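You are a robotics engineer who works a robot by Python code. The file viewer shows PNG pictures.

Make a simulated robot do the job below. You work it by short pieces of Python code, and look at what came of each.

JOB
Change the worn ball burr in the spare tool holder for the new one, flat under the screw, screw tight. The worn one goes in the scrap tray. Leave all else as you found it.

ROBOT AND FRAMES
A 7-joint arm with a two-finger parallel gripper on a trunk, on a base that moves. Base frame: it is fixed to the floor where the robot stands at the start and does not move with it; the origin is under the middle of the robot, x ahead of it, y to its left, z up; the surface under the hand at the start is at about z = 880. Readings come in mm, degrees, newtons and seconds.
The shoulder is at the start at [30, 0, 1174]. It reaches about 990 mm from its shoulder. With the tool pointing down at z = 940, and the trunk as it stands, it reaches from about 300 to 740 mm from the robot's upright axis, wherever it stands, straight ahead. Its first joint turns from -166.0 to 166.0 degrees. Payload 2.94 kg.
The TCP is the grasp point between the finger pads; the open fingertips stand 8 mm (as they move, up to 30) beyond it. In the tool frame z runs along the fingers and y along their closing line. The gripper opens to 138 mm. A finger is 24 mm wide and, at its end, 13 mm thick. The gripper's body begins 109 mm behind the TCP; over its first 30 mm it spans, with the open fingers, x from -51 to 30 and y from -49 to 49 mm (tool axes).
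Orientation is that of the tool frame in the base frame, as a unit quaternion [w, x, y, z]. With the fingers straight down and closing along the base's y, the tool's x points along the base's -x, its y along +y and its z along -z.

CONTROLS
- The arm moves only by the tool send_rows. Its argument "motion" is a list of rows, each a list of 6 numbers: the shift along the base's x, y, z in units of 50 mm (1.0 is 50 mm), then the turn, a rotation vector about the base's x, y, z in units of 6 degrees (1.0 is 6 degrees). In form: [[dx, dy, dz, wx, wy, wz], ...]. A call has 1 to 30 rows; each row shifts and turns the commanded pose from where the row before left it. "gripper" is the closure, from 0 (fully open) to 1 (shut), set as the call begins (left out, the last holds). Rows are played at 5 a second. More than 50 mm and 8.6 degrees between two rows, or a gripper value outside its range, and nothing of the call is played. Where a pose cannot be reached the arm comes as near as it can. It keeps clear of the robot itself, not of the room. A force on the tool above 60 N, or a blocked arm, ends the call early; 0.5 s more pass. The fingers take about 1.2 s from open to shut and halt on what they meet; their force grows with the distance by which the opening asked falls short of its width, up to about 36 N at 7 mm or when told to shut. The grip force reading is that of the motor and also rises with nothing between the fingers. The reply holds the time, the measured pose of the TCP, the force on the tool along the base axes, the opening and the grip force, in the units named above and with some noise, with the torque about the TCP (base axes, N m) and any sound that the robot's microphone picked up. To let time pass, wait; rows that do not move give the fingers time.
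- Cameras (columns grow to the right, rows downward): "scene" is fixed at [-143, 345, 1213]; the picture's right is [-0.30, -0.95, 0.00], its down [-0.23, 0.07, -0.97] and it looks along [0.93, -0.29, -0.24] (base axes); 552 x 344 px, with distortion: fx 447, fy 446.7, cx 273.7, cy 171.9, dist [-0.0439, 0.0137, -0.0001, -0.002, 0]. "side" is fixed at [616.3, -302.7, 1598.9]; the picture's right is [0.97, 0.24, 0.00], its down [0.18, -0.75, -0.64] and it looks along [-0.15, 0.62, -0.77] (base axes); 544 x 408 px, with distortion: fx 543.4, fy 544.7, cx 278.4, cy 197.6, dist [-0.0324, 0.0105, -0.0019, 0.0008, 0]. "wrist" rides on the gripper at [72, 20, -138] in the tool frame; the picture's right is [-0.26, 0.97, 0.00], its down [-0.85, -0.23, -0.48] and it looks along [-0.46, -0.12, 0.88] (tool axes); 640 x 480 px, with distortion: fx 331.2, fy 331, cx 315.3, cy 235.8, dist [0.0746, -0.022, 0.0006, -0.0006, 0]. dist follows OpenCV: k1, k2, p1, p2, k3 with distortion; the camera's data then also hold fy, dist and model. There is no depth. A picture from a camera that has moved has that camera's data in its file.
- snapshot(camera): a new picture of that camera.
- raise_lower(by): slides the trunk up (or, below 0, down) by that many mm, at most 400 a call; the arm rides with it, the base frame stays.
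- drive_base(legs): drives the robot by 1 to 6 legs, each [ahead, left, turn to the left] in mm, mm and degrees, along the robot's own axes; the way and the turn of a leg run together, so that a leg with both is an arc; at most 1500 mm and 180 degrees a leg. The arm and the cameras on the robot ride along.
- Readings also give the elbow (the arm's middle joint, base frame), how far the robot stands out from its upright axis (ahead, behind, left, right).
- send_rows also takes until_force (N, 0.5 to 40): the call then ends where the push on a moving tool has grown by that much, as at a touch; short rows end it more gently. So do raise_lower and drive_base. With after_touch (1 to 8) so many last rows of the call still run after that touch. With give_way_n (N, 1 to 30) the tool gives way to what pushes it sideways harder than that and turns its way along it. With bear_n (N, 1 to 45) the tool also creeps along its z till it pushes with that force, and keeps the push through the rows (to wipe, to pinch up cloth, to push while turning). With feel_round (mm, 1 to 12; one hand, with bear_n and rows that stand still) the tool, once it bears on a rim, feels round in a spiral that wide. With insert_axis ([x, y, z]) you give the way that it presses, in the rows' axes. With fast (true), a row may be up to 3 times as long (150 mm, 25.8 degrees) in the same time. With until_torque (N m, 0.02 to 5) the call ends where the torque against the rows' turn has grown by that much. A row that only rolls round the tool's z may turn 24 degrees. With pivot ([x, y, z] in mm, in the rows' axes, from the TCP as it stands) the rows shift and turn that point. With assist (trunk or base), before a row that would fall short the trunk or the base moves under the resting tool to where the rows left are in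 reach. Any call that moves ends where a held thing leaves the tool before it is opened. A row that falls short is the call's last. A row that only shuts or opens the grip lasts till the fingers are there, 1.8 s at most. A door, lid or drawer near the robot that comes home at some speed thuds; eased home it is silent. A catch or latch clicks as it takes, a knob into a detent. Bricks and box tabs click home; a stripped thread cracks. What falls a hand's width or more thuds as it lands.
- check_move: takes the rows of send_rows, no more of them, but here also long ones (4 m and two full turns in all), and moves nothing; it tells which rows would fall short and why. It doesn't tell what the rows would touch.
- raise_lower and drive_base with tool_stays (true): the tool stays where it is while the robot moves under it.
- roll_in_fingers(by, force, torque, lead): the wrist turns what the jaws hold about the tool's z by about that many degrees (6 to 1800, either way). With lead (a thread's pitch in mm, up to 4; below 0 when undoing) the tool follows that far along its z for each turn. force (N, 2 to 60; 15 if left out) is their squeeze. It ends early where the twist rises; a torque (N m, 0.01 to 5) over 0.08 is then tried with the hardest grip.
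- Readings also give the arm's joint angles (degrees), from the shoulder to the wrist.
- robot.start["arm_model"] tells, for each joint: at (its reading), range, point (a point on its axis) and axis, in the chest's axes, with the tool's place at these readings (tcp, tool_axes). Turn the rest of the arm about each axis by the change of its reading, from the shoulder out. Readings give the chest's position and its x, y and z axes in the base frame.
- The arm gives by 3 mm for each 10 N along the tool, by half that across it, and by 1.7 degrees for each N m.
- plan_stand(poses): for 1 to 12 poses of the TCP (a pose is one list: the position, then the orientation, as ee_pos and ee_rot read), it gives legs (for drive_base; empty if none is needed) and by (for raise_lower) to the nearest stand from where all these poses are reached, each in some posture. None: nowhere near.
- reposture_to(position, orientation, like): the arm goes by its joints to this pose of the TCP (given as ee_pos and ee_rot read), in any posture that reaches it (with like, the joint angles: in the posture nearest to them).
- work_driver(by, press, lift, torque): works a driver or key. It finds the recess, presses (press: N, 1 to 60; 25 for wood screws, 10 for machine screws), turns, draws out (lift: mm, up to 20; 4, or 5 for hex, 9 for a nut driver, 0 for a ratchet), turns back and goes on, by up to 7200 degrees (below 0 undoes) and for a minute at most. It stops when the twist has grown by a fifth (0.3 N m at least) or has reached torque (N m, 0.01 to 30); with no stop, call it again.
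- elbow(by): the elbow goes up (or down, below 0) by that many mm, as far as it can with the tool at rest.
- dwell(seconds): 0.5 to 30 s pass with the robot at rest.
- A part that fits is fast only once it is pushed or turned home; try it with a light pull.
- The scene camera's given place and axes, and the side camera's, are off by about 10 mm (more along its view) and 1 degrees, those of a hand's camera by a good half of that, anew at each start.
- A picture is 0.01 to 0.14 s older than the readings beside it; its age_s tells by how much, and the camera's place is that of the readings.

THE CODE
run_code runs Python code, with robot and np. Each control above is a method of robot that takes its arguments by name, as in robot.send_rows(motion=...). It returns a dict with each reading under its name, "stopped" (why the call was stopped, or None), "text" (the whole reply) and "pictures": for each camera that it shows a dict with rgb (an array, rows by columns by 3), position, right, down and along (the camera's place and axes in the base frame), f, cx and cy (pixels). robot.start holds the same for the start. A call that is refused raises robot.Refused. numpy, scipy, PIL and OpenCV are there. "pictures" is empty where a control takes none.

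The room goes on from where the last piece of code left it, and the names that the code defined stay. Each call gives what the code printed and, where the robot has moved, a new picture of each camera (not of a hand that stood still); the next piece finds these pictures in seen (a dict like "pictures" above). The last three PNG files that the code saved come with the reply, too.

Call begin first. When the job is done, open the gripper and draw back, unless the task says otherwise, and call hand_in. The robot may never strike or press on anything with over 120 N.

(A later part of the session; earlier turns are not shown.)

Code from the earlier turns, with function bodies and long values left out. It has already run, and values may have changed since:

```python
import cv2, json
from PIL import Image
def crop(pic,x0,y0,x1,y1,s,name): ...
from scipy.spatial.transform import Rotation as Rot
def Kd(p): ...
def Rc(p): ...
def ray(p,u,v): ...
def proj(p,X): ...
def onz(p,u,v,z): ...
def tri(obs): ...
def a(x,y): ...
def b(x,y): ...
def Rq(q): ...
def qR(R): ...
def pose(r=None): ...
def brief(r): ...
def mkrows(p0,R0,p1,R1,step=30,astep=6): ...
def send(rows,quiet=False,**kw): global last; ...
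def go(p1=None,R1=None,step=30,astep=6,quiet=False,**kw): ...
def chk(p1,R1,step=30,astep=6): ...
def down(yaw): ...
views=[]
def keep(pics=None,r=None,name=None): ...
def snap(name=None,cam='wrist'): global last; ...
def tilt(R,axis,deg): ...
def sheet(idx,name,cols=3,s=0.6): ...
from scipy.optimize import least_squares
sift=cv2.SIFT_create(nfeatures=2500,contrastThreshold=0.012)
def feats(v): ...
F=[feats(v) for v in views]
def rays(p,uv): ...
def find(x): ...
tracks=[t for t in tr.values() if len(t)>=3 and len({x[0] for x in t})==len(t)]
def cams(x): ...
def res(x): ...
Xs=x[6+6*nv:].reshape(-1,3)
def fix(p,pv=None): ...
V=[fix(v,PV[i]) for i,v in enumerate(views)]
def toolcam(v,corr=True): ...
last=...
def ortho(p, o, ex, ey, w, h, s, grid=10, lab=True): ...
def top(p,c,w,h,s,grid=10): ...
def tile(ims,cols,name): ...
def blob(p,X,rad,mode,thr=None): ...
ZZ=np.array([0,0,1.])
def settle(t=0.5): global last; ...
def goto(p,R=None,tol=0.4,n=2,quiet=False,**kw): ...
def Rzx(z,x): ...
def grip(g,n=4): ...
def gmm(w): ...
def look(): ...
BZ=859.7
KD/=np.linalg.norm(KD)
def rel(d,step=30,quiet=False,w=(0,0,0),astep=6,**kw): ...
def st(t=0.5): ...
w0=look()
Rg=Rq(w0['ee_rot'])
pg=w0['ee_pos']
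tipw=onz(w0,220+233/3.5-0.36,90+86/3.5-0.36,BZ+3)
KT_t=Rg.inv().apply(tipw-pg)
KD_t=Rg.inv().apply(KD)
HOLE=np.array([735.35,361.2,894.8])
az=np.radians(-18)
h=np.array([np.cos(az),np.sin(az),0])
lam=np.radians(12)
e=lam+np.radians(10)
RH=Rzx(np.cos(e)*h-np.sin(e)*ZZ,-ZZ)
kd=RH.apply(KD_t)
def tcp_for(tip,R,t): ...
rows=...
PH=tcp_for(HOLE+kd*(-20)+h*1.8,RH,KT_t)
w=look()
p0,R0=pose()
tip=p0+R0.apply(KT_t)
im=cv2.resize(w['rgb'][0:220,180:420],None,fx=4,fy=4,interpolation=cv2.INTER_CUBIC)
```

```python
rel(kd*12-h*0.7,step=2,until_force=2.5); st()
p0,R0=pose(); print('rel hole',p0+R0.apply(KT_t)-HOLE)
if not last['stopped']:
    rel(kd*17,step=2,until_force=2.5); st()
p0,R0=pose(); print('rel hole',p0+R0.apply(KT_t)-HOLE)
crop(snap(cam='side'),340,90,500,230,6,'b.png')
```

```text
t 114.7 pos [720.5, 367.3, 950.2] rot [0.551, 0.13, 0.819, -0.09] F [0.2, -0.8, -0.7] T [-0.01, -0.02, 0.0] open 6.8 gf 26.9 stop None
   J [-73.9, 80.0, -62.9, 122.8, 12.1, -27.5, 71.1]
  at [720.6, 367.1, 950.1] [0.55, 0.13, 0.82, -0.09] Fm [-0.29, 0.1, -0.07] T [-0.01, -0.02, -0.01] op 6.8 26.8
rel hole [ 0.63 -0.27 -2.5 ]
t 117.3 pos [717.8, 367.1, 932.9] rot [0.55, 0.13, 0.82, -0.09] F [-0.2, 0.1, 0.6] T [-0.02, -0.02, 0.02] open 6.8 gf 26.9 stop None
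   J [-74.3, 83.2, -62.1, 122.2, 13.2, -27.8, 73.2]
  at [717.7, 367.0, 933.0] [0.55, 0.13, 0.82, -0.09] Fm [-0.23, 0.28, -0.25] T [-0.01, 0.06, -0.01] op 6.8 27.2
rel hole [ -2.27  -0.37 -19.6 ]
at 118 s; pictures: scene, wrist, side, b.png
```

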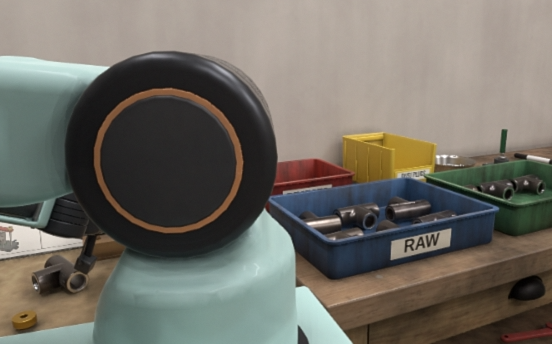

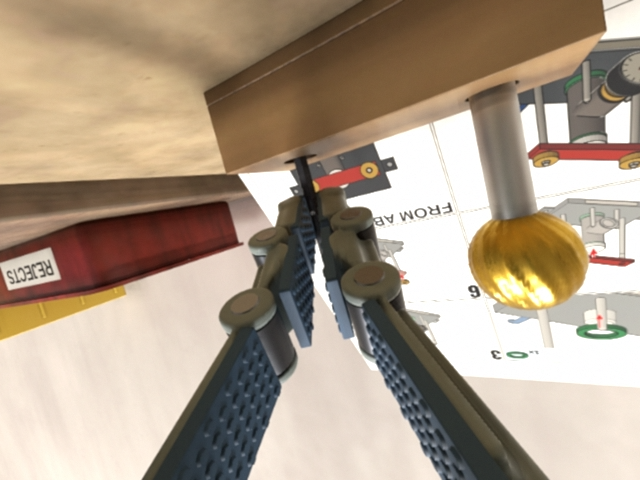

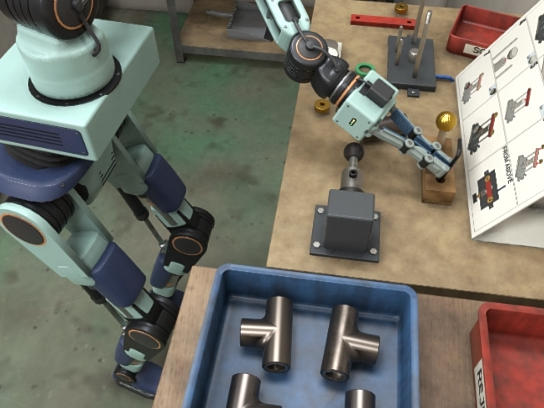

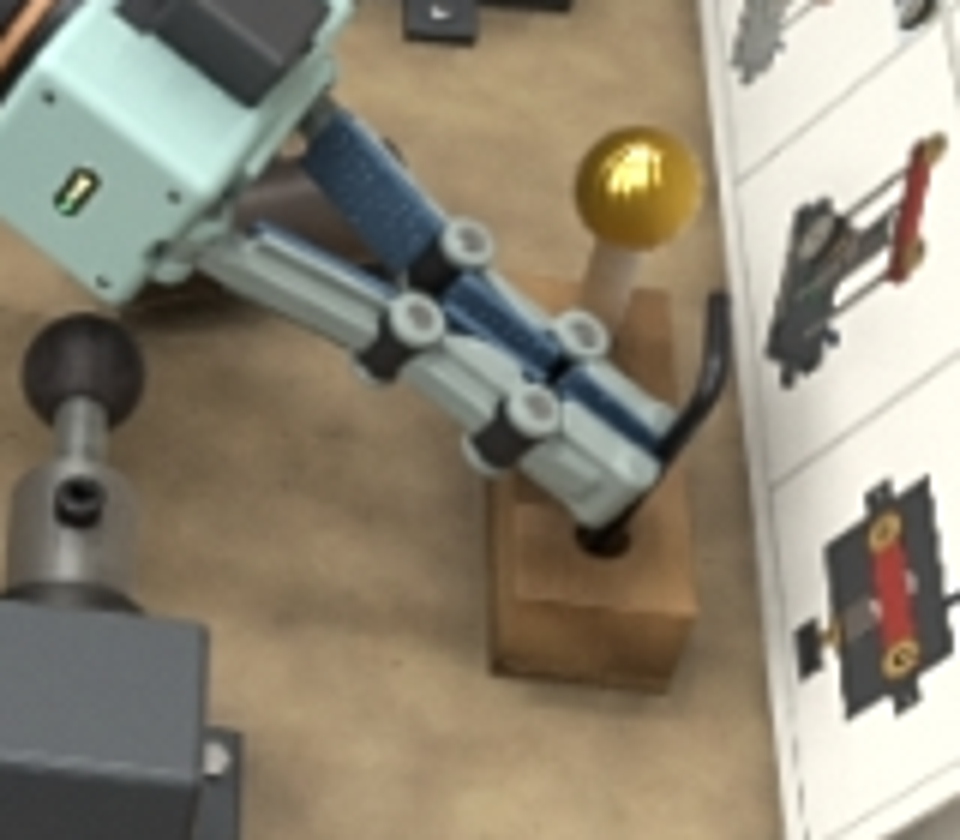

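```python
p0,R0=pose()
piv=p0+R0.apply(KT_t)-kd*8
send([list(map(float,np.r_[0,0,-0.8/50,-h*2/6]))]*4,pivot=list(map(float,piv-p0)),until_force=2); st()
p0,R0=pose(); print('rel hole',p0+R0.apply(KT_t)-HOLE, R0.apply(KD_t))
grip(gmm(11),3)
grip(gmm(30),3)
zt=R0.apply([0,0,1])
rel(-zt*45+[0,0,5],step=10); st()
crop(snap(cam='side'),340,90,500,230,6,'b.png')
```

```text
t 119.2 pos [718.0, 374.1, 928.7] rot [0.543, 0.093, 0.822, -0.144] F [0.7, -0.3, 0.4] T [-0.01, 0.04, -0.02] open 6.8 gf 26.9 stop None
   J [-77.0, 86.8, -63.8, 119.5, 13.5, -21.0, 69.8]
  at [718.1, 374.0, 928.5] [0.543, 0.092, 0.822, -0.144] Fm [0.01, 0.05, -0.25] T [0.0, 0.0, 0.01] op 6.8 26.1
rel hole [ -3.84  -0.72 -23.33] [-0.24 -0.07 -0.97]
opening 10.6 gf 0.0 F [-0.34, 0.59, 0.25]
opening 29.9 gf 0.1 F [-0.37, -0.06, -0.14]
t 124.1 pos [679.5, 389.6, 951.8] rot [0.543, 0.092, 0.822, -0.144] F [-0.8, 0.0, -0.3] T [0.0, 0.03, 0.02] open 29.9 gf 0.1 stop None
   J [-84.1, 83.1, -64.4, 126.3, 14.0, -19.9, 68.9]
  at [679.7, 389.6, 951.7] [0.543, 0.092, 0.822, -0.144] Fm [0.2, -0.02, -0.32] T [-0.04, -0.02, 0.01] op 29.9 0.0
at 125 s; pictures: scene, wrist, side, b.png
```

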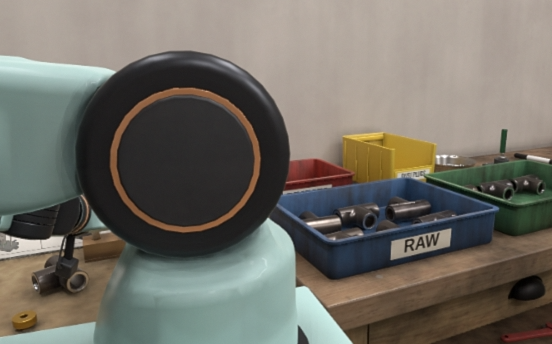

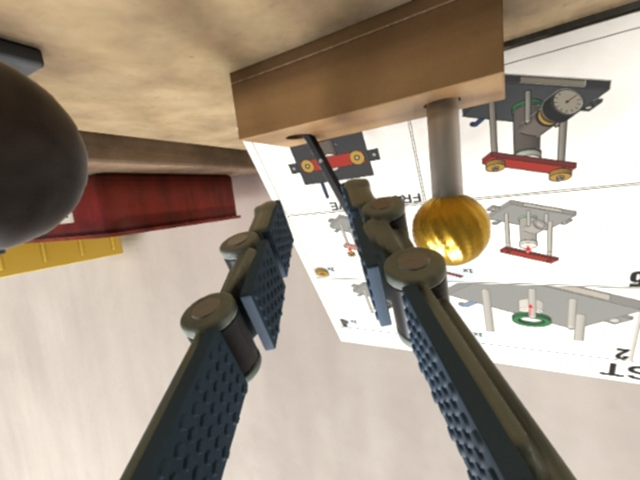

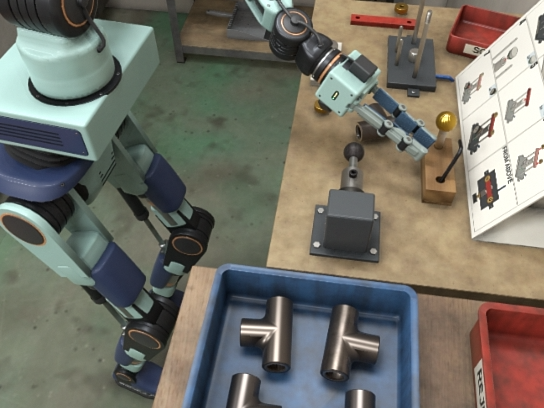

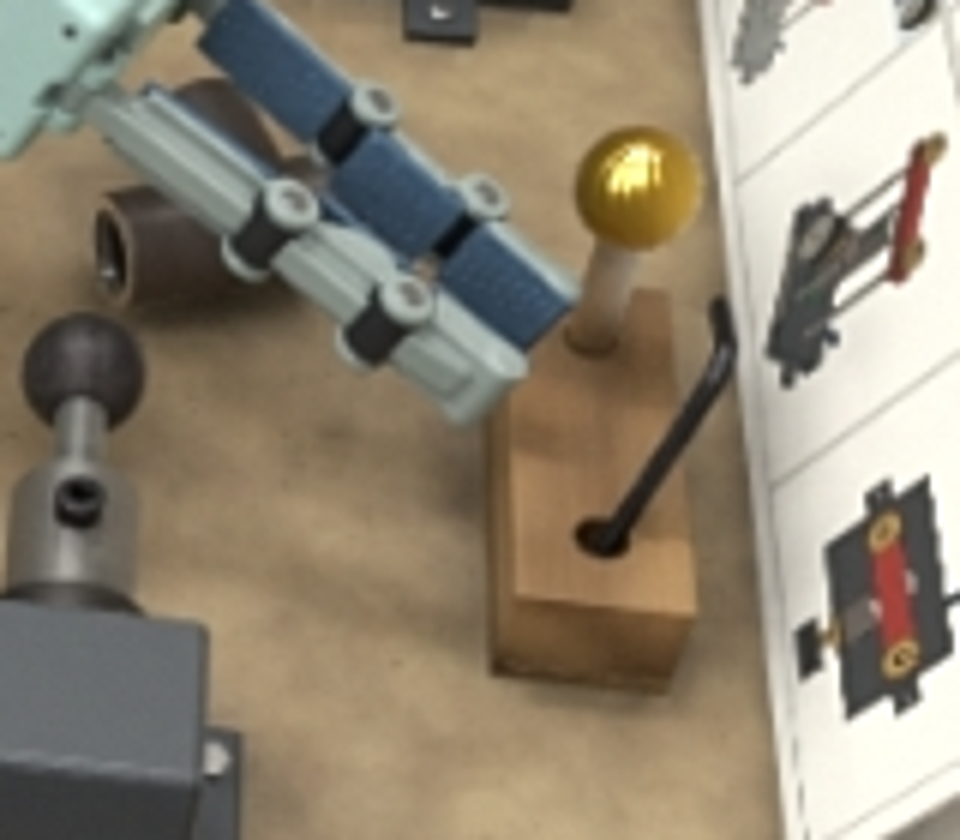

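```python
rel([0,0,85],step=15)
kv=[]
go([660,370,1050],tilt(down(-18),[0,1,0],-20),gripper=0.3,astep=5); st(); kv.append(look())
go([720,350,1035],down(0),astep=5); st(); kv.append(look())
go([745,340,1040],down(70),astep=7); st(); kv.append(look())
go([745,410,1045],down(-70),astep=8); st(); kv.append(look())
tile([q['rgb'] for q in kv],2,'a.png')
```

```text
t 126.1 pos [679.9, 388.1, 1035.2] rot [0.542, 0.092, 0.823, -0.144] F [0.7, -0.8, -0.2] T [0.01, 0.02, 0.04] open 29.9 gf 0.1 stop None
   J [-85.5, 69.7, -72.0, 129.7, 6.2, -17.3, 62.6]
t 128.8 pos [659.6, 372.2, 1050.8] rot [0.171, 0.154, 0.973, 0.026] F [-0.3, -0.1, -0.2] T [-0.01, 0.02, 0.04] open 96.8 gf 0.1 stop None
   J [-17.8, 20.3, -12.9, 109.3, 4.0, 31.0, 21.4]
  at [660.0, 371.9, 1050.5] [0.172, 0.155, 0.972, 0.024] Fm [0.35, 0.43, 0.02] T [-0.01, -0.03, 0.03] op 96.8 0.2
t 131.0 pos [721.6, 351.0, 1036.1] rot [-0.001, -0.001, 1.0, 0.001] F [0.1, 0.4, 0.7] T [0.01, -0.01, 0.0] open 96.8 gf 0.0 stop None
   J [-6.8, 42.0, -6.5, 72.1, 5.0, 66.3, -0.1]
  at [721.5, 351.0, 1035.7] [-0.001, -0.001, 1.0, 0.001] Fm [-0.54, -0.17, 0.19] T [0.03, -0.01, -0.02] op 96.8 0.0
t 133.8 pos [744.7, 339.6, 1037.9] rot [0.0, -0.575, 0.818, 0.0] F [-0.2, 0.7, -0.1] T [0.0, -0.01, -0.04] open 96.8 gf 0.0 stop None
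   J [2.7, 46.1, 8.5, 64.5, -6.4, 69.9, -64.7]
  at [743.6, 339.3, 1039.4] [0.001, -0.574, 0.819, 0.001] Fm [-0.24, -0.59, 0.19] T [-0.04, 0.02, -0.02] op 96.8 0.1
t 138.4 pos [746.4, 410.4, 1044.4] rot [0.0, 0.575, 0.818, 0.001] F [-1.0, 0.6, -0.3] T [0.02, -0.02, -0.02] open 96.8 gf 0.0 stop None
   J [-18.0, 48.3, -19.0, 61.4, 14.8, 72.4, 70.8]
  at [745.5, 409.2, 1044.3] [0.001, 0.573, 0.819, 0.0] Fm [0.09, 0.25, -0.05] T [0.0, -0.01, -0.02] op 96.8 0.0
at 139 s; pictures: scene, wrist, side, a.png
```

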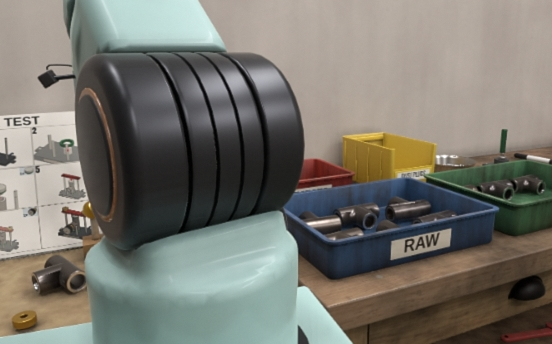

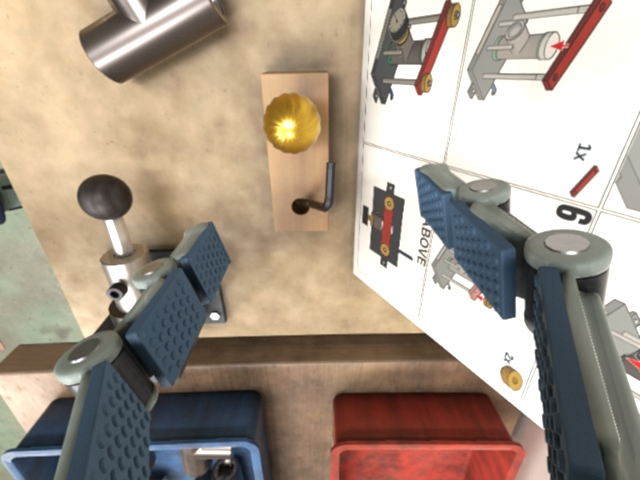

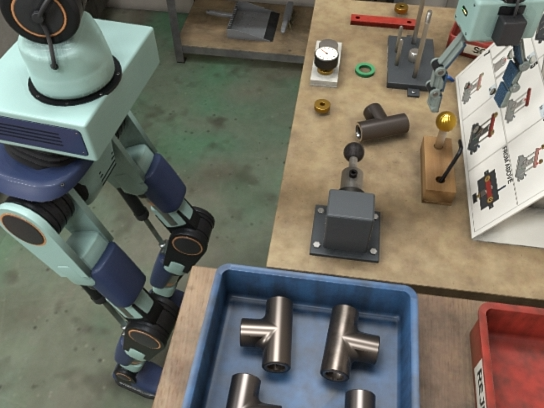

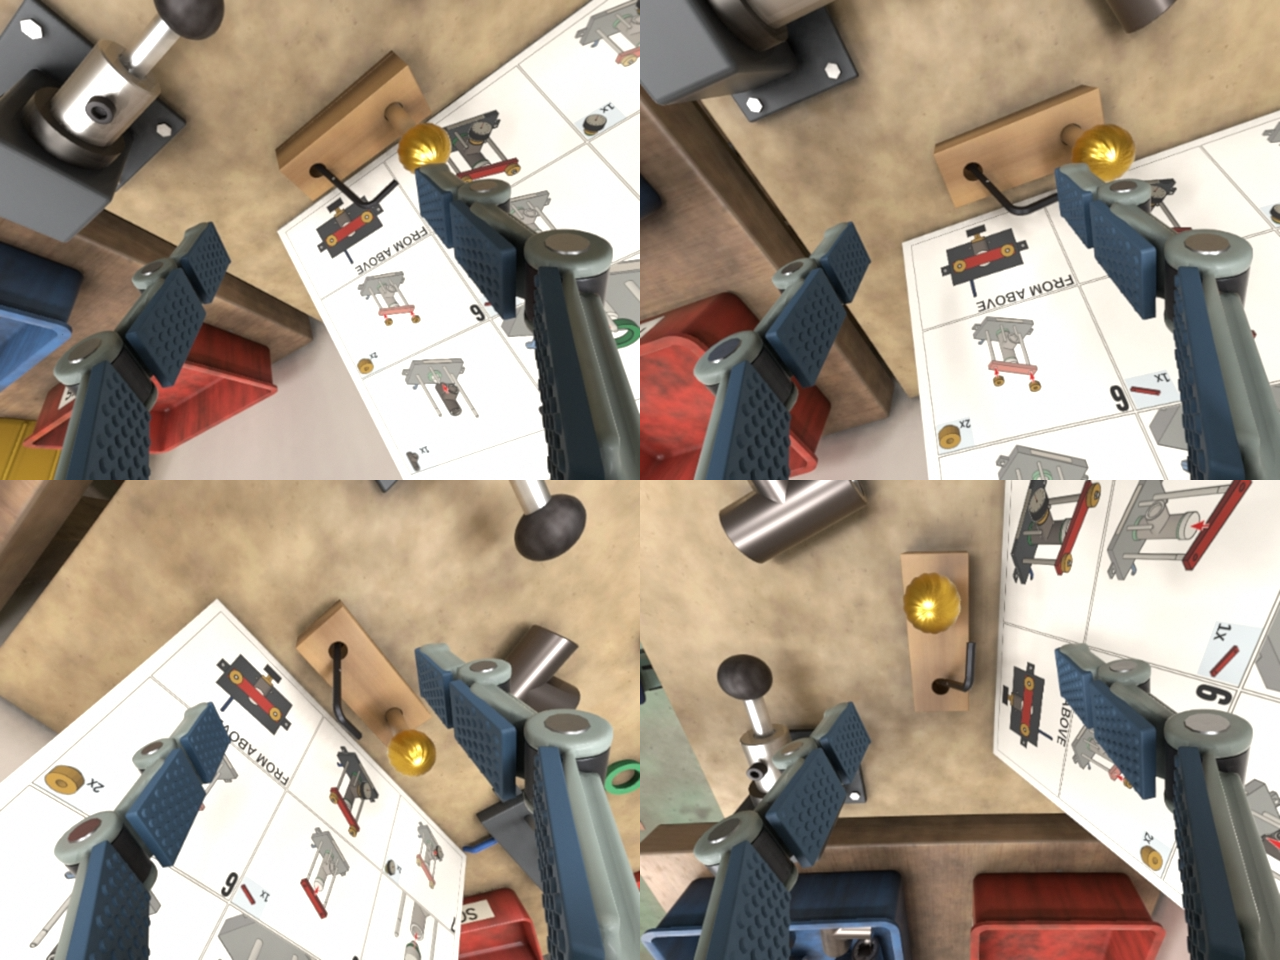

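```python
KL,KSH,KR=90.3,32.8,10.
def keypts(c,R,n=24):
    # key frame: origin corner, z along long leg toward tip, x along short leg
    L=[[0,0,z] for z in np.linspace(KL,KR,n)]
    A=[[KR-KR*np.cos(t),0,KR-KR*np.sin(t)] for t in np.linspace(0,np.pi/2,7)[1:-1]]
    Sx=[[x,0,0] for x in np.linspace(KR,KSH,8)]
    return c+R.apply(np.array(L+A+Sx))
def drawkey(p,c,R,box,s=5):
    x0,y0,x1,y1=box
    im=cv2.resize(p['rgb'][y0:y1,x0:x1],None,fx=s,fy=s,interpolation=cv2.INTER_CUBIC)
    uv=(proj(p,keypts(c,R))-[x0,y0]+0.5)*s-0.5
    for u in uv: cv2.circle(im,(int(round(u[0])),int(round(u[1]))),1,(0,255,0),-1)
    return im
from scipy.ndimage import map_coordinates
def ridge(p,pts,tang,halfw=3.3,search=3.0):
    # offset (px) of the centre of a dark bar across its direction
    g=p['rgb'].astype(float).mean(2); out=[]
    uv=proj(p,pts);uv2=proj(p,pts+tang)
    for X,u,u2 in zip(pts,uv,uv2):
        t=u2-u
        d=(X-p['position'])@np.array(p['along']);hw=halfw*331/d
        if np.linalg.norm(t)<0.25*331/d: out.append(None);continue
        t/=np.linalg.norm(t);n=np.array([-t[1],t[0]])
        s=np.arange(-hw-search-2,hw+search+2.01,0.1)
        q=u+s[:,None]*n; v=map_coordinates(g,[q[:,1],q[:,0]],order=3,mode='nearest',prefilter=False)
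        gr=np.gradient(v,0.1)
        l=np.where(np.abs(s+hw)<search)[0];r=np.where(np.abs(s-hw)<search)[0]
        il=l[np.argmin(gr[l])];ir=r[np.argmax(gr[r])]
        if -gr[il]<9 or gr[ir]<9 or abs((s[ir]-s[il])/(2*hw)-1)>0.3: out.append(None);continue
        out.append((u+n*(s[il]+s[ir])/2,n))
    return out
def fitkey(vs,c,R,zmin=-1e9,its=4,ends=()):
    for it in range(its):
        pts=keypts(c,R);tg=np.gradient(pts,axis=0);tg/=np.linalg.norm(tg,axis=1,keepdims=True);O=[]
        for p in vs:
            for k,o in enumerate(ridge(p,pts,tg,search=3 if it<2 else 1.8)):
                if o is not None and pts[k][2]>zmin and 0<k<len(pts)-1: O.append((p,k,o))
        def f(x):
            q=keypts(c+x[:3],Rot.from_rotvec(x[3:],degrees=True)*R); U={id(p):proj(p,q) for p in vs}
            return np.r_[[(U[id(p)][k]-o[0])@o[1] for p,k,o in O],x*0.02]
        s=least_squares(f,np.zeros(6),loss='cauchy',f_scale=0.4)
        c=c+s.x[:3];R=Rot.from_rotvec(s.x[3:],degrees=True)*R
    print('n',len(O),'med res',np.median(np.abs(s.fun[:-6])))
    return c,R
c0,e_=tri([(kv[0],369,208),(kv[1],376,214),(kv[2],339,237),(kv[3],329,208)]);print(c0,e_)
e0,e_=tri([(kv[0],396,182),(kv[2],360,257),(kv[3],331,163)]);print(e0,e_)
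h0=onz(kv[2],338,175,895);print(h0)
KRw=Rzx(h0-c0,e0-c0)
KC,KRw=fitkey(kv,c0,KRw,zmin=898)
print(KC,KRw.as_matrix().T,'tip',KC+KRw.apply([0,0,KL]))
tile([drawkey(p,KC,KRw,(290,150,430,270)) for p in kv],2,'a.png')
```

```text
[755.79 385.39 951.3 ] [1.06, 1.5, 1.4, 0.59]
[754.4  414.67 941.9 ] [1.05, 0.95, 0.75]
[737.87 365.3  895.  ]
n 91 med res 0.18539100109663284
[755.89 384.2  952.91] [[-0.04  0.95 -0.31]
 [ 0.96 -0.05 -0.26]
 [-0.26 -0.3  -0.92]] tip [732.07 356.7  870.27]
at 139 s; pictures: a.png
```

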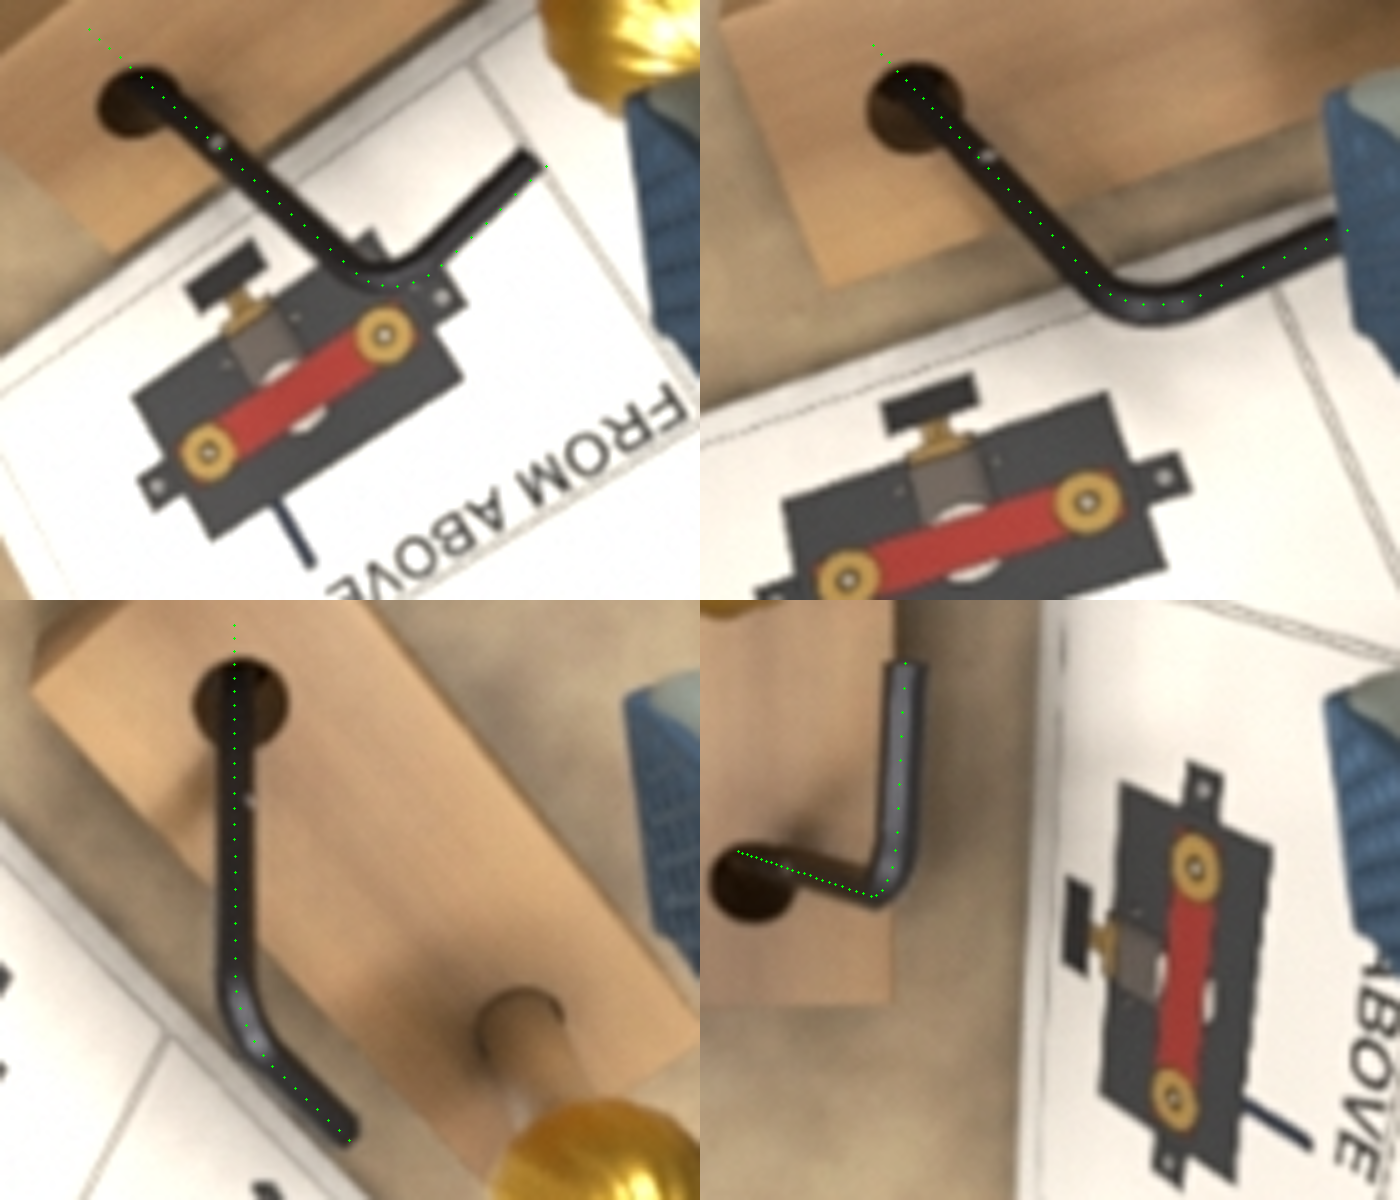

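```python
m=(Xs[:,0]>800)&(Xs[:,0]<950)&(Xs[:,1]>290)&(Xs[:,1]<700)&(Xs[:,2]>875)
A=np.c_[np.ones(m.sum()),Xs[m,1]-400,Xs[m,2]-860]
sb=least_squares(lambda c:A@c-Xs[m,0],[800,-0.1,0.4],loss='cauchy'); print('board x =',sb.x,m.sum(),Xs[m,2].max())
s_before=snap(cam='side')
go([570,200,1100],down(-40),astep=6)
last=robot.drive_base(legs=[[0,200,0],[30,0,0]]); print(last['text'])
st()
s_after=snap(cam='side')
Image.fromarray(np.hstack([cv2.resize(q['rgb'][110:210,400:480],None,fx=8,fy=8,interpolation=cv2.INTER_CUBIC) for q in (s_before,s_after)])).save('a.png')
```

```text
board x = [781.69  -0.1    0.58] 152 1011.8712600988883
t 141.3 pos [572.9, 199.0, 1099.9] rot [-0.001, 0.343, 0.939, 0.003] F [-0.2, 0.5, -0.9] T [0.01, 0.05, 0.01] open 96.8 gf 0.1 stop None
   J [-0.3, 18.4, -19.0, 100.5, 7.1, 62.4, 19.1]
time: 144.3
ee_pos: [602.1, 401.8, 1101.2]
ee_rot: [-0.003, 0.342, 0.94, 0.002]
wrist_force: [0.7, 0.3, 0.1]
ft_torque: [-0.01, 0.01, 0.03]
opening: 96.8
gripper_force: 0.1
joint angles: [-0.5, 18.5, -19.0, 100.4, 6.9, 62.5, 19.4]
elbow: [298.6, 511.0, 1505.5]
trunk travel left (down, up): [-394.0, 59.0]
robot x, y, heading: [122.4, 519.4, 0.5]
stands out: [534.0, 283.0, 283.0, 283.0]
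chest position: [122.1, 519.7, 1174.2]
chest axes: [[1.0, 0.0062, -0.0003], [-0.0062, 1.0, 0.0001], [0.0003, -0.0001, 1.0]]
  at [601.9, 401.9, 1101.4] [-0.003, 0.342, 0.94, 0.002] Fm [0.25, 0.12, 0.04] T [-0.01, 0.03, 0.0] op 96.8 0.1
at 145 s; pictures: scene, wrist, side, a.png
```

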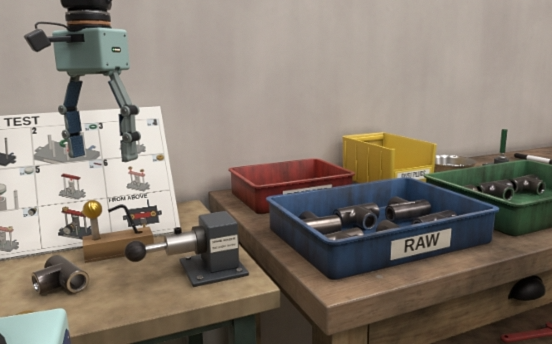

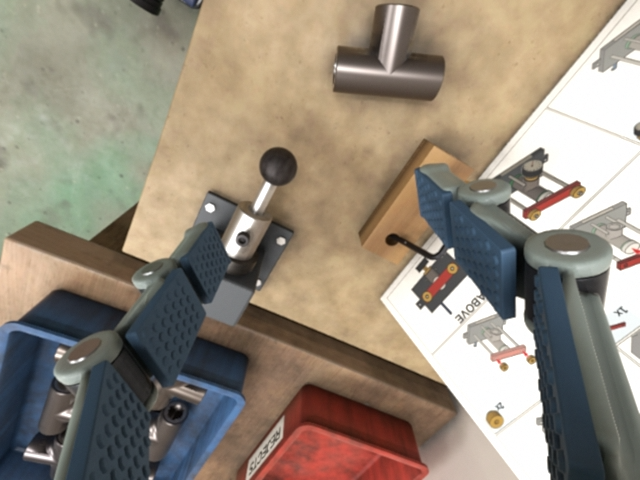

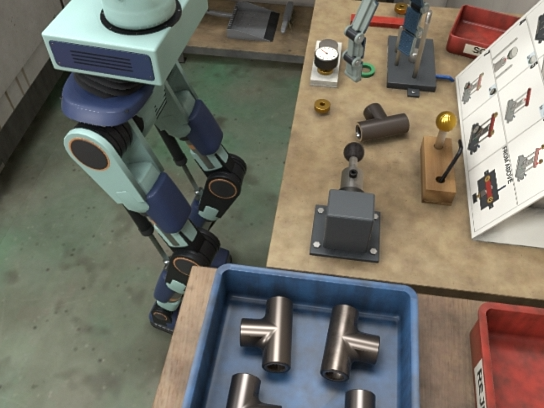

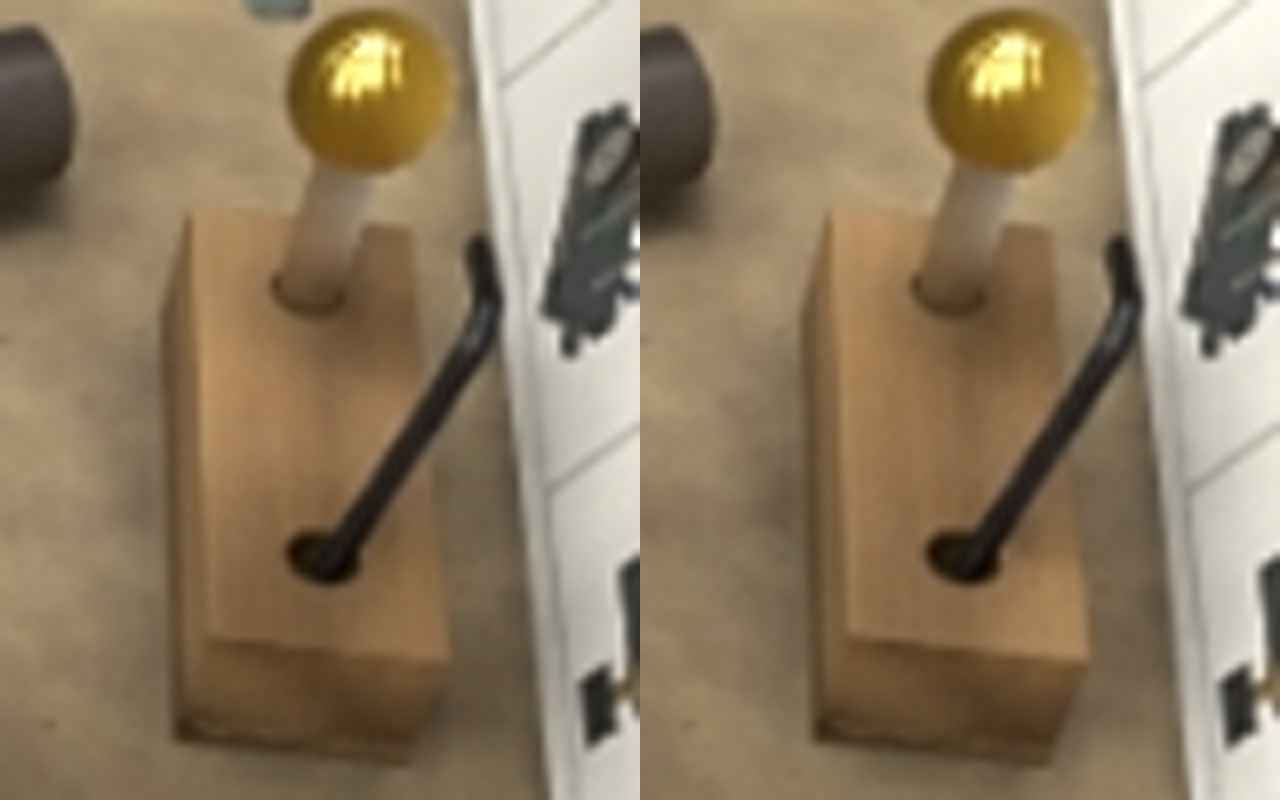

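```python
good=[]
for ti,t in enumerate(tracks):
    er=[np.linalg.norm(proj(V[i],Xs[ti])[0]-F[i][0][k]) for i,k in t]
    ok=[(i,k) for (i,k),e_ in zip(t,er) if e_<0.9]
    if len(ok)>=3 and np.max(np.linalg.norm(np.array([V[i]['position'] for i,k in ok])-V[ok[0][0]]['position'],axis=1))>50: good.append((ti,ok))
MAPX=np.array([Xs[ti] for ti,ok in good for _ in ok]);MAPD=np.array([F[i][1][k] for ti,ok in good for i,k in ok]);MAPI=np.array([ti for ti,ok in good for _ in ok])
print(len(good))
def setpose(p,pos,R):
    q=dict(p);M=R.as_matrix();q.update(position=pos,right=M[:,0],down=M[:,1],along=M[:,2]);return q
def register(p,rad=5,sp=1.0,sr=0.15,verbose=True):
    g=cv2.cvtColor(p['rgb'],cv2.COLOR_RGB2GRAY);k,d=sift.detectAndCompute(g,None);uv=np.array([x.pt for x in k])-0.25
    zc=(MAPX-p['position'])@np.array(p['along']);pu=proj(p,MAPX);best={}
    xn=np.linalg.norm((MAPX-p['position'])@Rc(p)[:,:2],axis=1)/np.maximum(zc,1)
    for j in np.where((zc>50)&(xn<1.25))[0]:
        c=np.where(np.linalg.norm(uv-pu[j],axis=1)<rad)[0]
        if len(c)==0: continue
        ds=np.linalg.norm(d[c]-MAPD[j],axis=1);b_=np.argmin(ds)
        if ds[b_]<240 and ds[b_]<best.get(MAPI[j],(1e9,))[0]: best[MAPI[j]]=(ds[b_],j,c[b_])
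    if len(best)<8: print('few matches',len(best)); return p
    X=MAPX[[b_[1] for b_ in best.values()]];U=uv[[b_[2] for b_ in best.values()]];R=Rot.from_matrix(Rc(p));pos=np.array(p['position'])
    def f(x): return np.r_[((proj(setpose(p,pos+x[:3],Rot.from_rotvec(x[3:],degrees=True)*R),X)-U)/0.4).ravel(),x[:3]/sp,x[3:]/sr]
    s=least_squares(f,np.zeros(6),loss='soft_l1');s=least_squares(f,s.x,loss='cauchy',f_scale=1.5)
    if verbose: print('reg n',len(X),'d',s.x,'med',np.median(np.abs(s.fun[:-6]))*0.4)
    q=setpose(p,pos+s.x[:3],Rot.from_rotvec(s.x[3:],degrees=True)*R);q['reg']=s.x;return q
kv2=[]
go([700,350,1020],tilt(down(0),[0,1,0],-10),gripper=0.1,astep=6); st(); kv2.append(look())
go([735,345,1020],down(45),astep=7); st(); kv2.append(look())
go([740,400,1020],down(-45),astep=8); st(); kv2.append(look())
kr=[register(q) for q in kv+kv2]
KC,KRw=fitkey(kr,KC,KRw,zmin=898)
print(KC,KRw.as_matrix().T,'tip',KC+KRw.apply([0,0,KL]))
def box(p,X,w,h):
    u=proj(p,X)[0];x0=int(np.clip(u[0]-w/2,0,p['rgb'].shape[1]-w));y0=int(np.clip(u[1]-h/2,0,p['rgb'].shape[0]-h));return (x0,y0,x0+w,y0+h)
tile([drawkey(p,KC,KRw,box(p,KC+KRw.apply([8,0,20]),110,110),4) for p in kr],4,'a.png')
```

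```text
343
t 146.7 pos [700.8, 349.4, 1018.5] rot [0.089, -0.003, 0.996, 0.001] F [0.4, 0.3, 0.9] T [-0.03, 0.0, 0.03] open 123.8 gf 0.1 stop None
   J [13.6, 32.9, -7.6, 92.2, 10.6, 46.1, -26.5]
  at [700.5, 349.3, 1018.5] [0.089, -0.001, 0.996, 0.0] Fm [0.16, 0.18, 0.07] T [-0.01, 0.0, 0.01] op 123.8 0.0
t 149.0 pos [734.4, 346.7, 1020.6] rot [-0.002, -0.385, 0.923, 0.002] F [0.0, -0.4, -1.0] T [0.02, -0.02, 0.02] open 123.8 gf 0.0 stop None
   J [17.4, 44.6, 0.8, 69.9, -0.6, 65.9, -61.4]
  at [734.8, 346.1, 1021.1] [-0.001, -0.383, 0.924, 0.002] Fm [0.15, 0.41, -0.1] T [0.03, 0.03, -0.01] op 123.8 0.0
t 152.2 pos [739.6, 401.0, 1018.7] rot [-0.003, 0.384, 0.923, 0.0] F [0.2, -0.1, -0.5] T [0.02, 0.04, -0.02] open 123.8 gf 0.0 stop None
   J [1.4, 44.3, -17.7, 72.6, 13.6, 65.3, 25.4]
  at [739.5, 400.7, 1018.8] [-0.003, 0.382, 0.924, 0.0] Fm [-0.39, -0.37, 0.11] T [-0.03, -0.01, -0.04] op 123.8 0.1
reg n 89 d [ 0.37  0.86 -1.11 -0.04 -0.09  0.02] med 0.22535584125668606
reg n 110 d [-2.41 -0.45  0.29 -0.   -0.07  0.1 ] med 0.2682739731232573
reg n 88 d [-0.14 -0.26 -0.53 -0.06  0.11 -0.05] med 0.24275418706402263
reg n 61 d [-0.77  0.08 -0.67 -0.04 -0.08  0.05] med 0.3020859304491097
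reg n 110 d [-0.73  0.25 -0.03 -0.01  0.1  -0.13] med 0.18665069262253553
reg n 136 d [-1.18 -0.4   1.16 -0.05 -0.08  0.  ] med 0.24897343246382775
reg n 102 d [-1.58 -0.18 -0.09 -0.02 -0.04  0.1 ] med 0.37303583591895517
n 175 med res 0.12739116624868754
[755.67 384.25 949.78] [[-0.04  0.95 -0.31]
 [ 0.96 -0.05 -0.27]
 [-0.27 -0.31 -0.91]] tip [731.26 356.44 867.41]
at 153 s; pictures: scene, wrist, side, a.png
```

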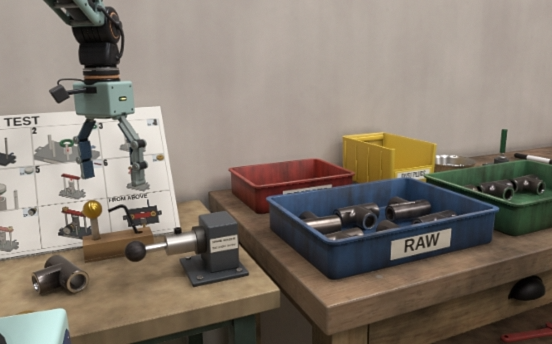

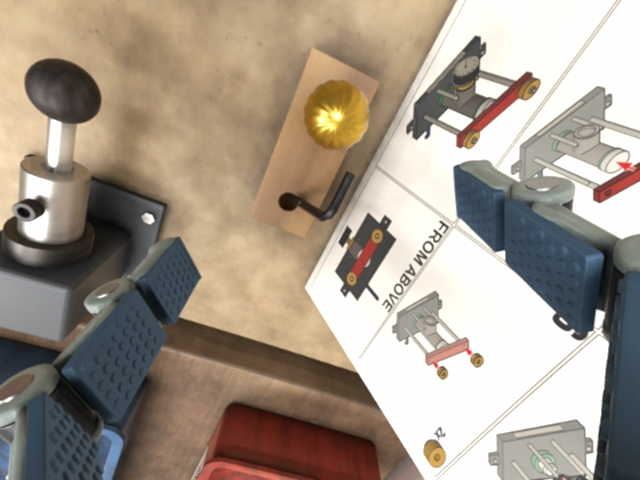

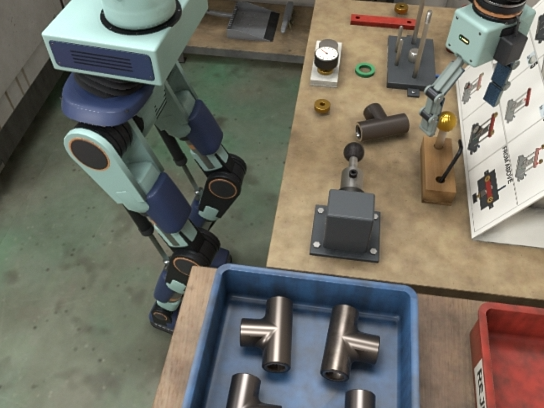

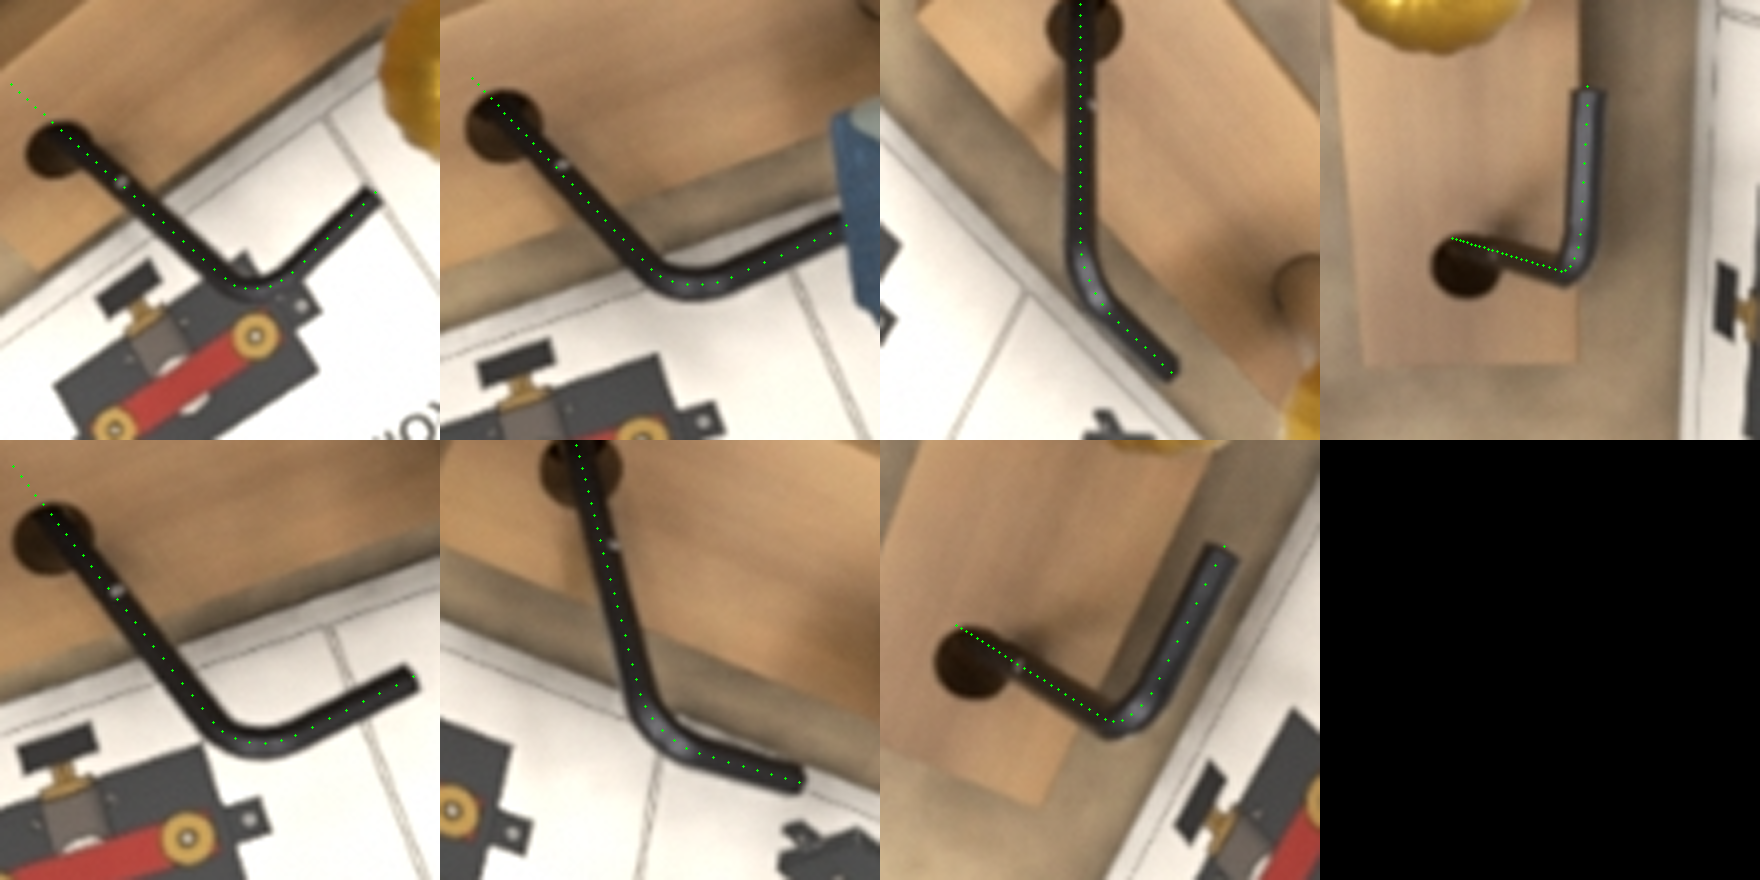

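```python
CAMP=np.array([72.3,20.3,-137.7])
Rs=[];Ps=[]
for v in views[13:]:
    R=Rq(v['ee_rot']);Ps.append(R.inv().apply(v['position']-v['ee_pos']));Rs.append((R.inv()*Rot.from_matrix(Rc(v))).as_quat())
CAMP=np.median(Ps,0);CAMR=Rot.from_quat(Rs).mean();print(CAMP,np.std(Ps,0))
TC=toolcam(views[-1]);TCP_=np.array(TC['position']);TCR=Rot.from_matrix(Rc(TC))
def toolpose(p):
    R=Rot.from_matrix(Rc(p))*TCR.inv();return np.array(p['position'])-R.apply(TCP_),R
KG=np.array([-4,0.6,3.])   # key corner in tool frame
RG=KRw; PG=KC-RG.apply(KG); kz=RG.apply([0,0,1])
print(PG); chk(PG,RG)
grip(gmm(34),5)
go(PG-kz*70,RG,astep=5); st()
go(PG-kz*40,RG,step=10,until_force=4); st()
w=register(look()); tp,tR=toolpose(w)
print('key corner in tool',tR.inv().apply(KC-tp),(tR.inv()*KRw).as_rotvec(degrees=True))
Image.fromarray(drawkey(w,KC,KRw,(220,110,420,330),4)).save('a.png')
```

```text
[  72.32   18.8  -137.93] [0.8  0.97 0.66]
[755.74 389.   951.44]
every row is in reach
opening 33.5 gf 0.2 F [-0.28, -0.22, 0.14]
t 157.9 pos [775.7, 408.4, 1015.4] rot [0.015, 0.695, 0.687, -0.21] F [0.0, 0.1, -0.2] T [0.02, 0.0, 0.02] open 33.5 gf 0.1 stop None
   J [-5.3, 70.0, -32.3, 29.9, 9.6, 97.0, 80.4]
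  at [775.8, 409.1, 1015.4] [0.015, 0.694, 0.689, -0.209] Fm [-0.24, 0.11, 0.19] T [0.0, 0.01, 0.03] op 33.5 0.0
t 160.1 pos [763.9, 402.2, 989.1] rot [0.015, 0.694, 0.689, -0.209] F [0.6, 0.2, -0.5] T [-0.01, 0.0, 0.0] open 33.5 gf 0.1 stop None
   J [-7.4, 67.7, -32.3, 40.3, 9.3, 89.6, 79.9]
  at [763.8, 402.1, 989.1] [0.015, 0.694, 0.689, -0.209] Fm [0.06, 0.21, -0.02] T [0.02, 0.0, -0.01] op 33.5 0.0
reg n 14 d [-1.08  0.05  0.46  0.01  0.   -0.06] med 0.329568075500859
key corner in tool [-5.    3.9  43.82] [-0.06  0.02 -0.3 ]
at 161 s; pictures: scene, wrist, side, a.png
```

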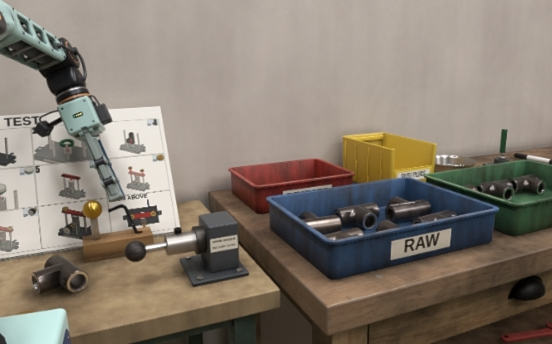

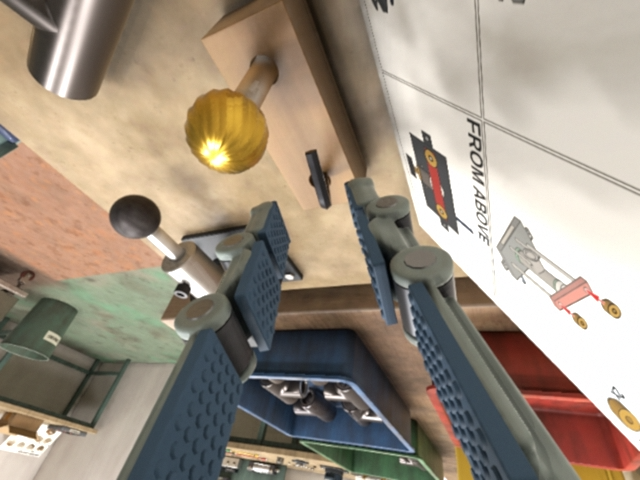

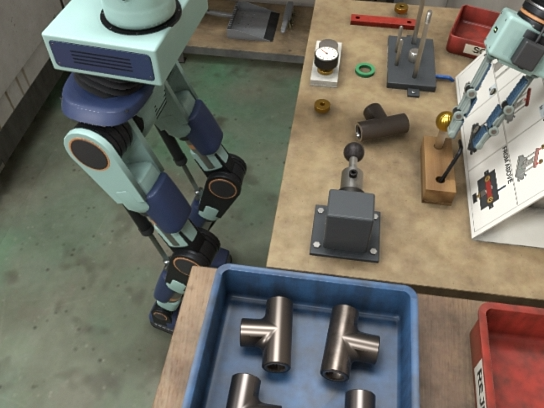

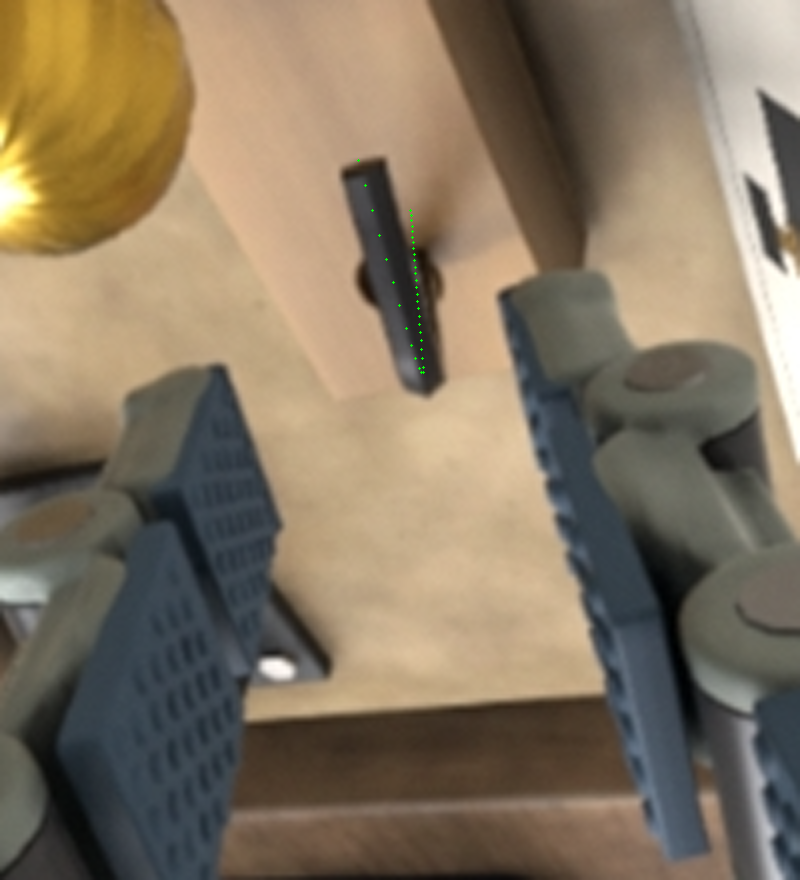

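```python
CAMP=np.array([72.2,19.5,-137.9]);TC=toolcam(views[-1]);TCP_=np.array(TC['position']);TCR=Rot.from_matrix(Rc(TC))
KG=np.array([-4,0.,3.])
def keyrel():
    w=register(look()); tp,tR=toolpose(w); k=tR.inv().apply(KC-tp)
    print('key corner in tool',k,(tR.inv()*KRw).as_rotvec(degrees=True),'tcp',tp); return w,k,tR
tp,tR=toolpose(w);k=tR.inv().apply(KC-tp);print(k)
rel(tR.apply(k-KG-[0,0,22]),step=5,until_force=3);st()
w,k,tR=keyrel()
rel(tR.apply(k-KG),step=5,until_force=3);st()
w2,k,tR=keyrel()
tile([drawkey(q,KC,KRw,(220,110,420,330),4) for q in (w,w2)],2,'a.png')
```

```text
[-5.13  4.6  43.85]
t 161.7 pos [764.1, 394.9, 970.9] rot [0.013, 0.694, 0.689, -0.209] F [-0.5, 0.0, 0.2] T [0.01, 0.03, 0.01] open 33.5 gf 0.0 stop None
   J [-6.8, 68.9, -32.1, 41.0, 9.4, 87.7, 79.7]
  at [764.1, 395.1, 971.2] [0.015, 0.694, 0.689, -0.209] Fm [-0.07, 0.17, 0.11] T [0.01, -0.01, 0.0] op 33.5 0.0
reg n 8 d [ 0.98  1.18  1.27  0.17  0.06 -0.04] med 0.36621505417166134
key corner in tool [-3.5  -1.46 26.78] [-0.05 -0.11 -0.2 ] tcp [764.21 395.7  972.75]
t 163.7 pos [756.8, 389.2, 948.2] rot [0.013, 0.693, 0.689, -0.209] F [0.7, 0.3, -0.1] T [-0.02, 0.01, -0.05] open 33.5 gf 0.1 stop None
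   J [-7.4, 68.6, -32.0, 45.8, 9.4, 83.4, 79.5]
  at [757.0, 389.4, 948.5] [0.014, 0.693, 0.69, -0.209] Fm [0.46, -0.45, -0.08] T [-0.05, 0.01, -0.02] op 33.5 0.0
reg n 10 d [-1.22 -0.01  1.28 -0.08 -0.18 -0.02] med 0.24945115315290423
key corner in tool [-5.4   1.33  1.39] [ 0.09  0.15 -0.29] tcp [754.57 389.87 949.72]
at 164 s; pictures: scene, wrist, side, a.png
```

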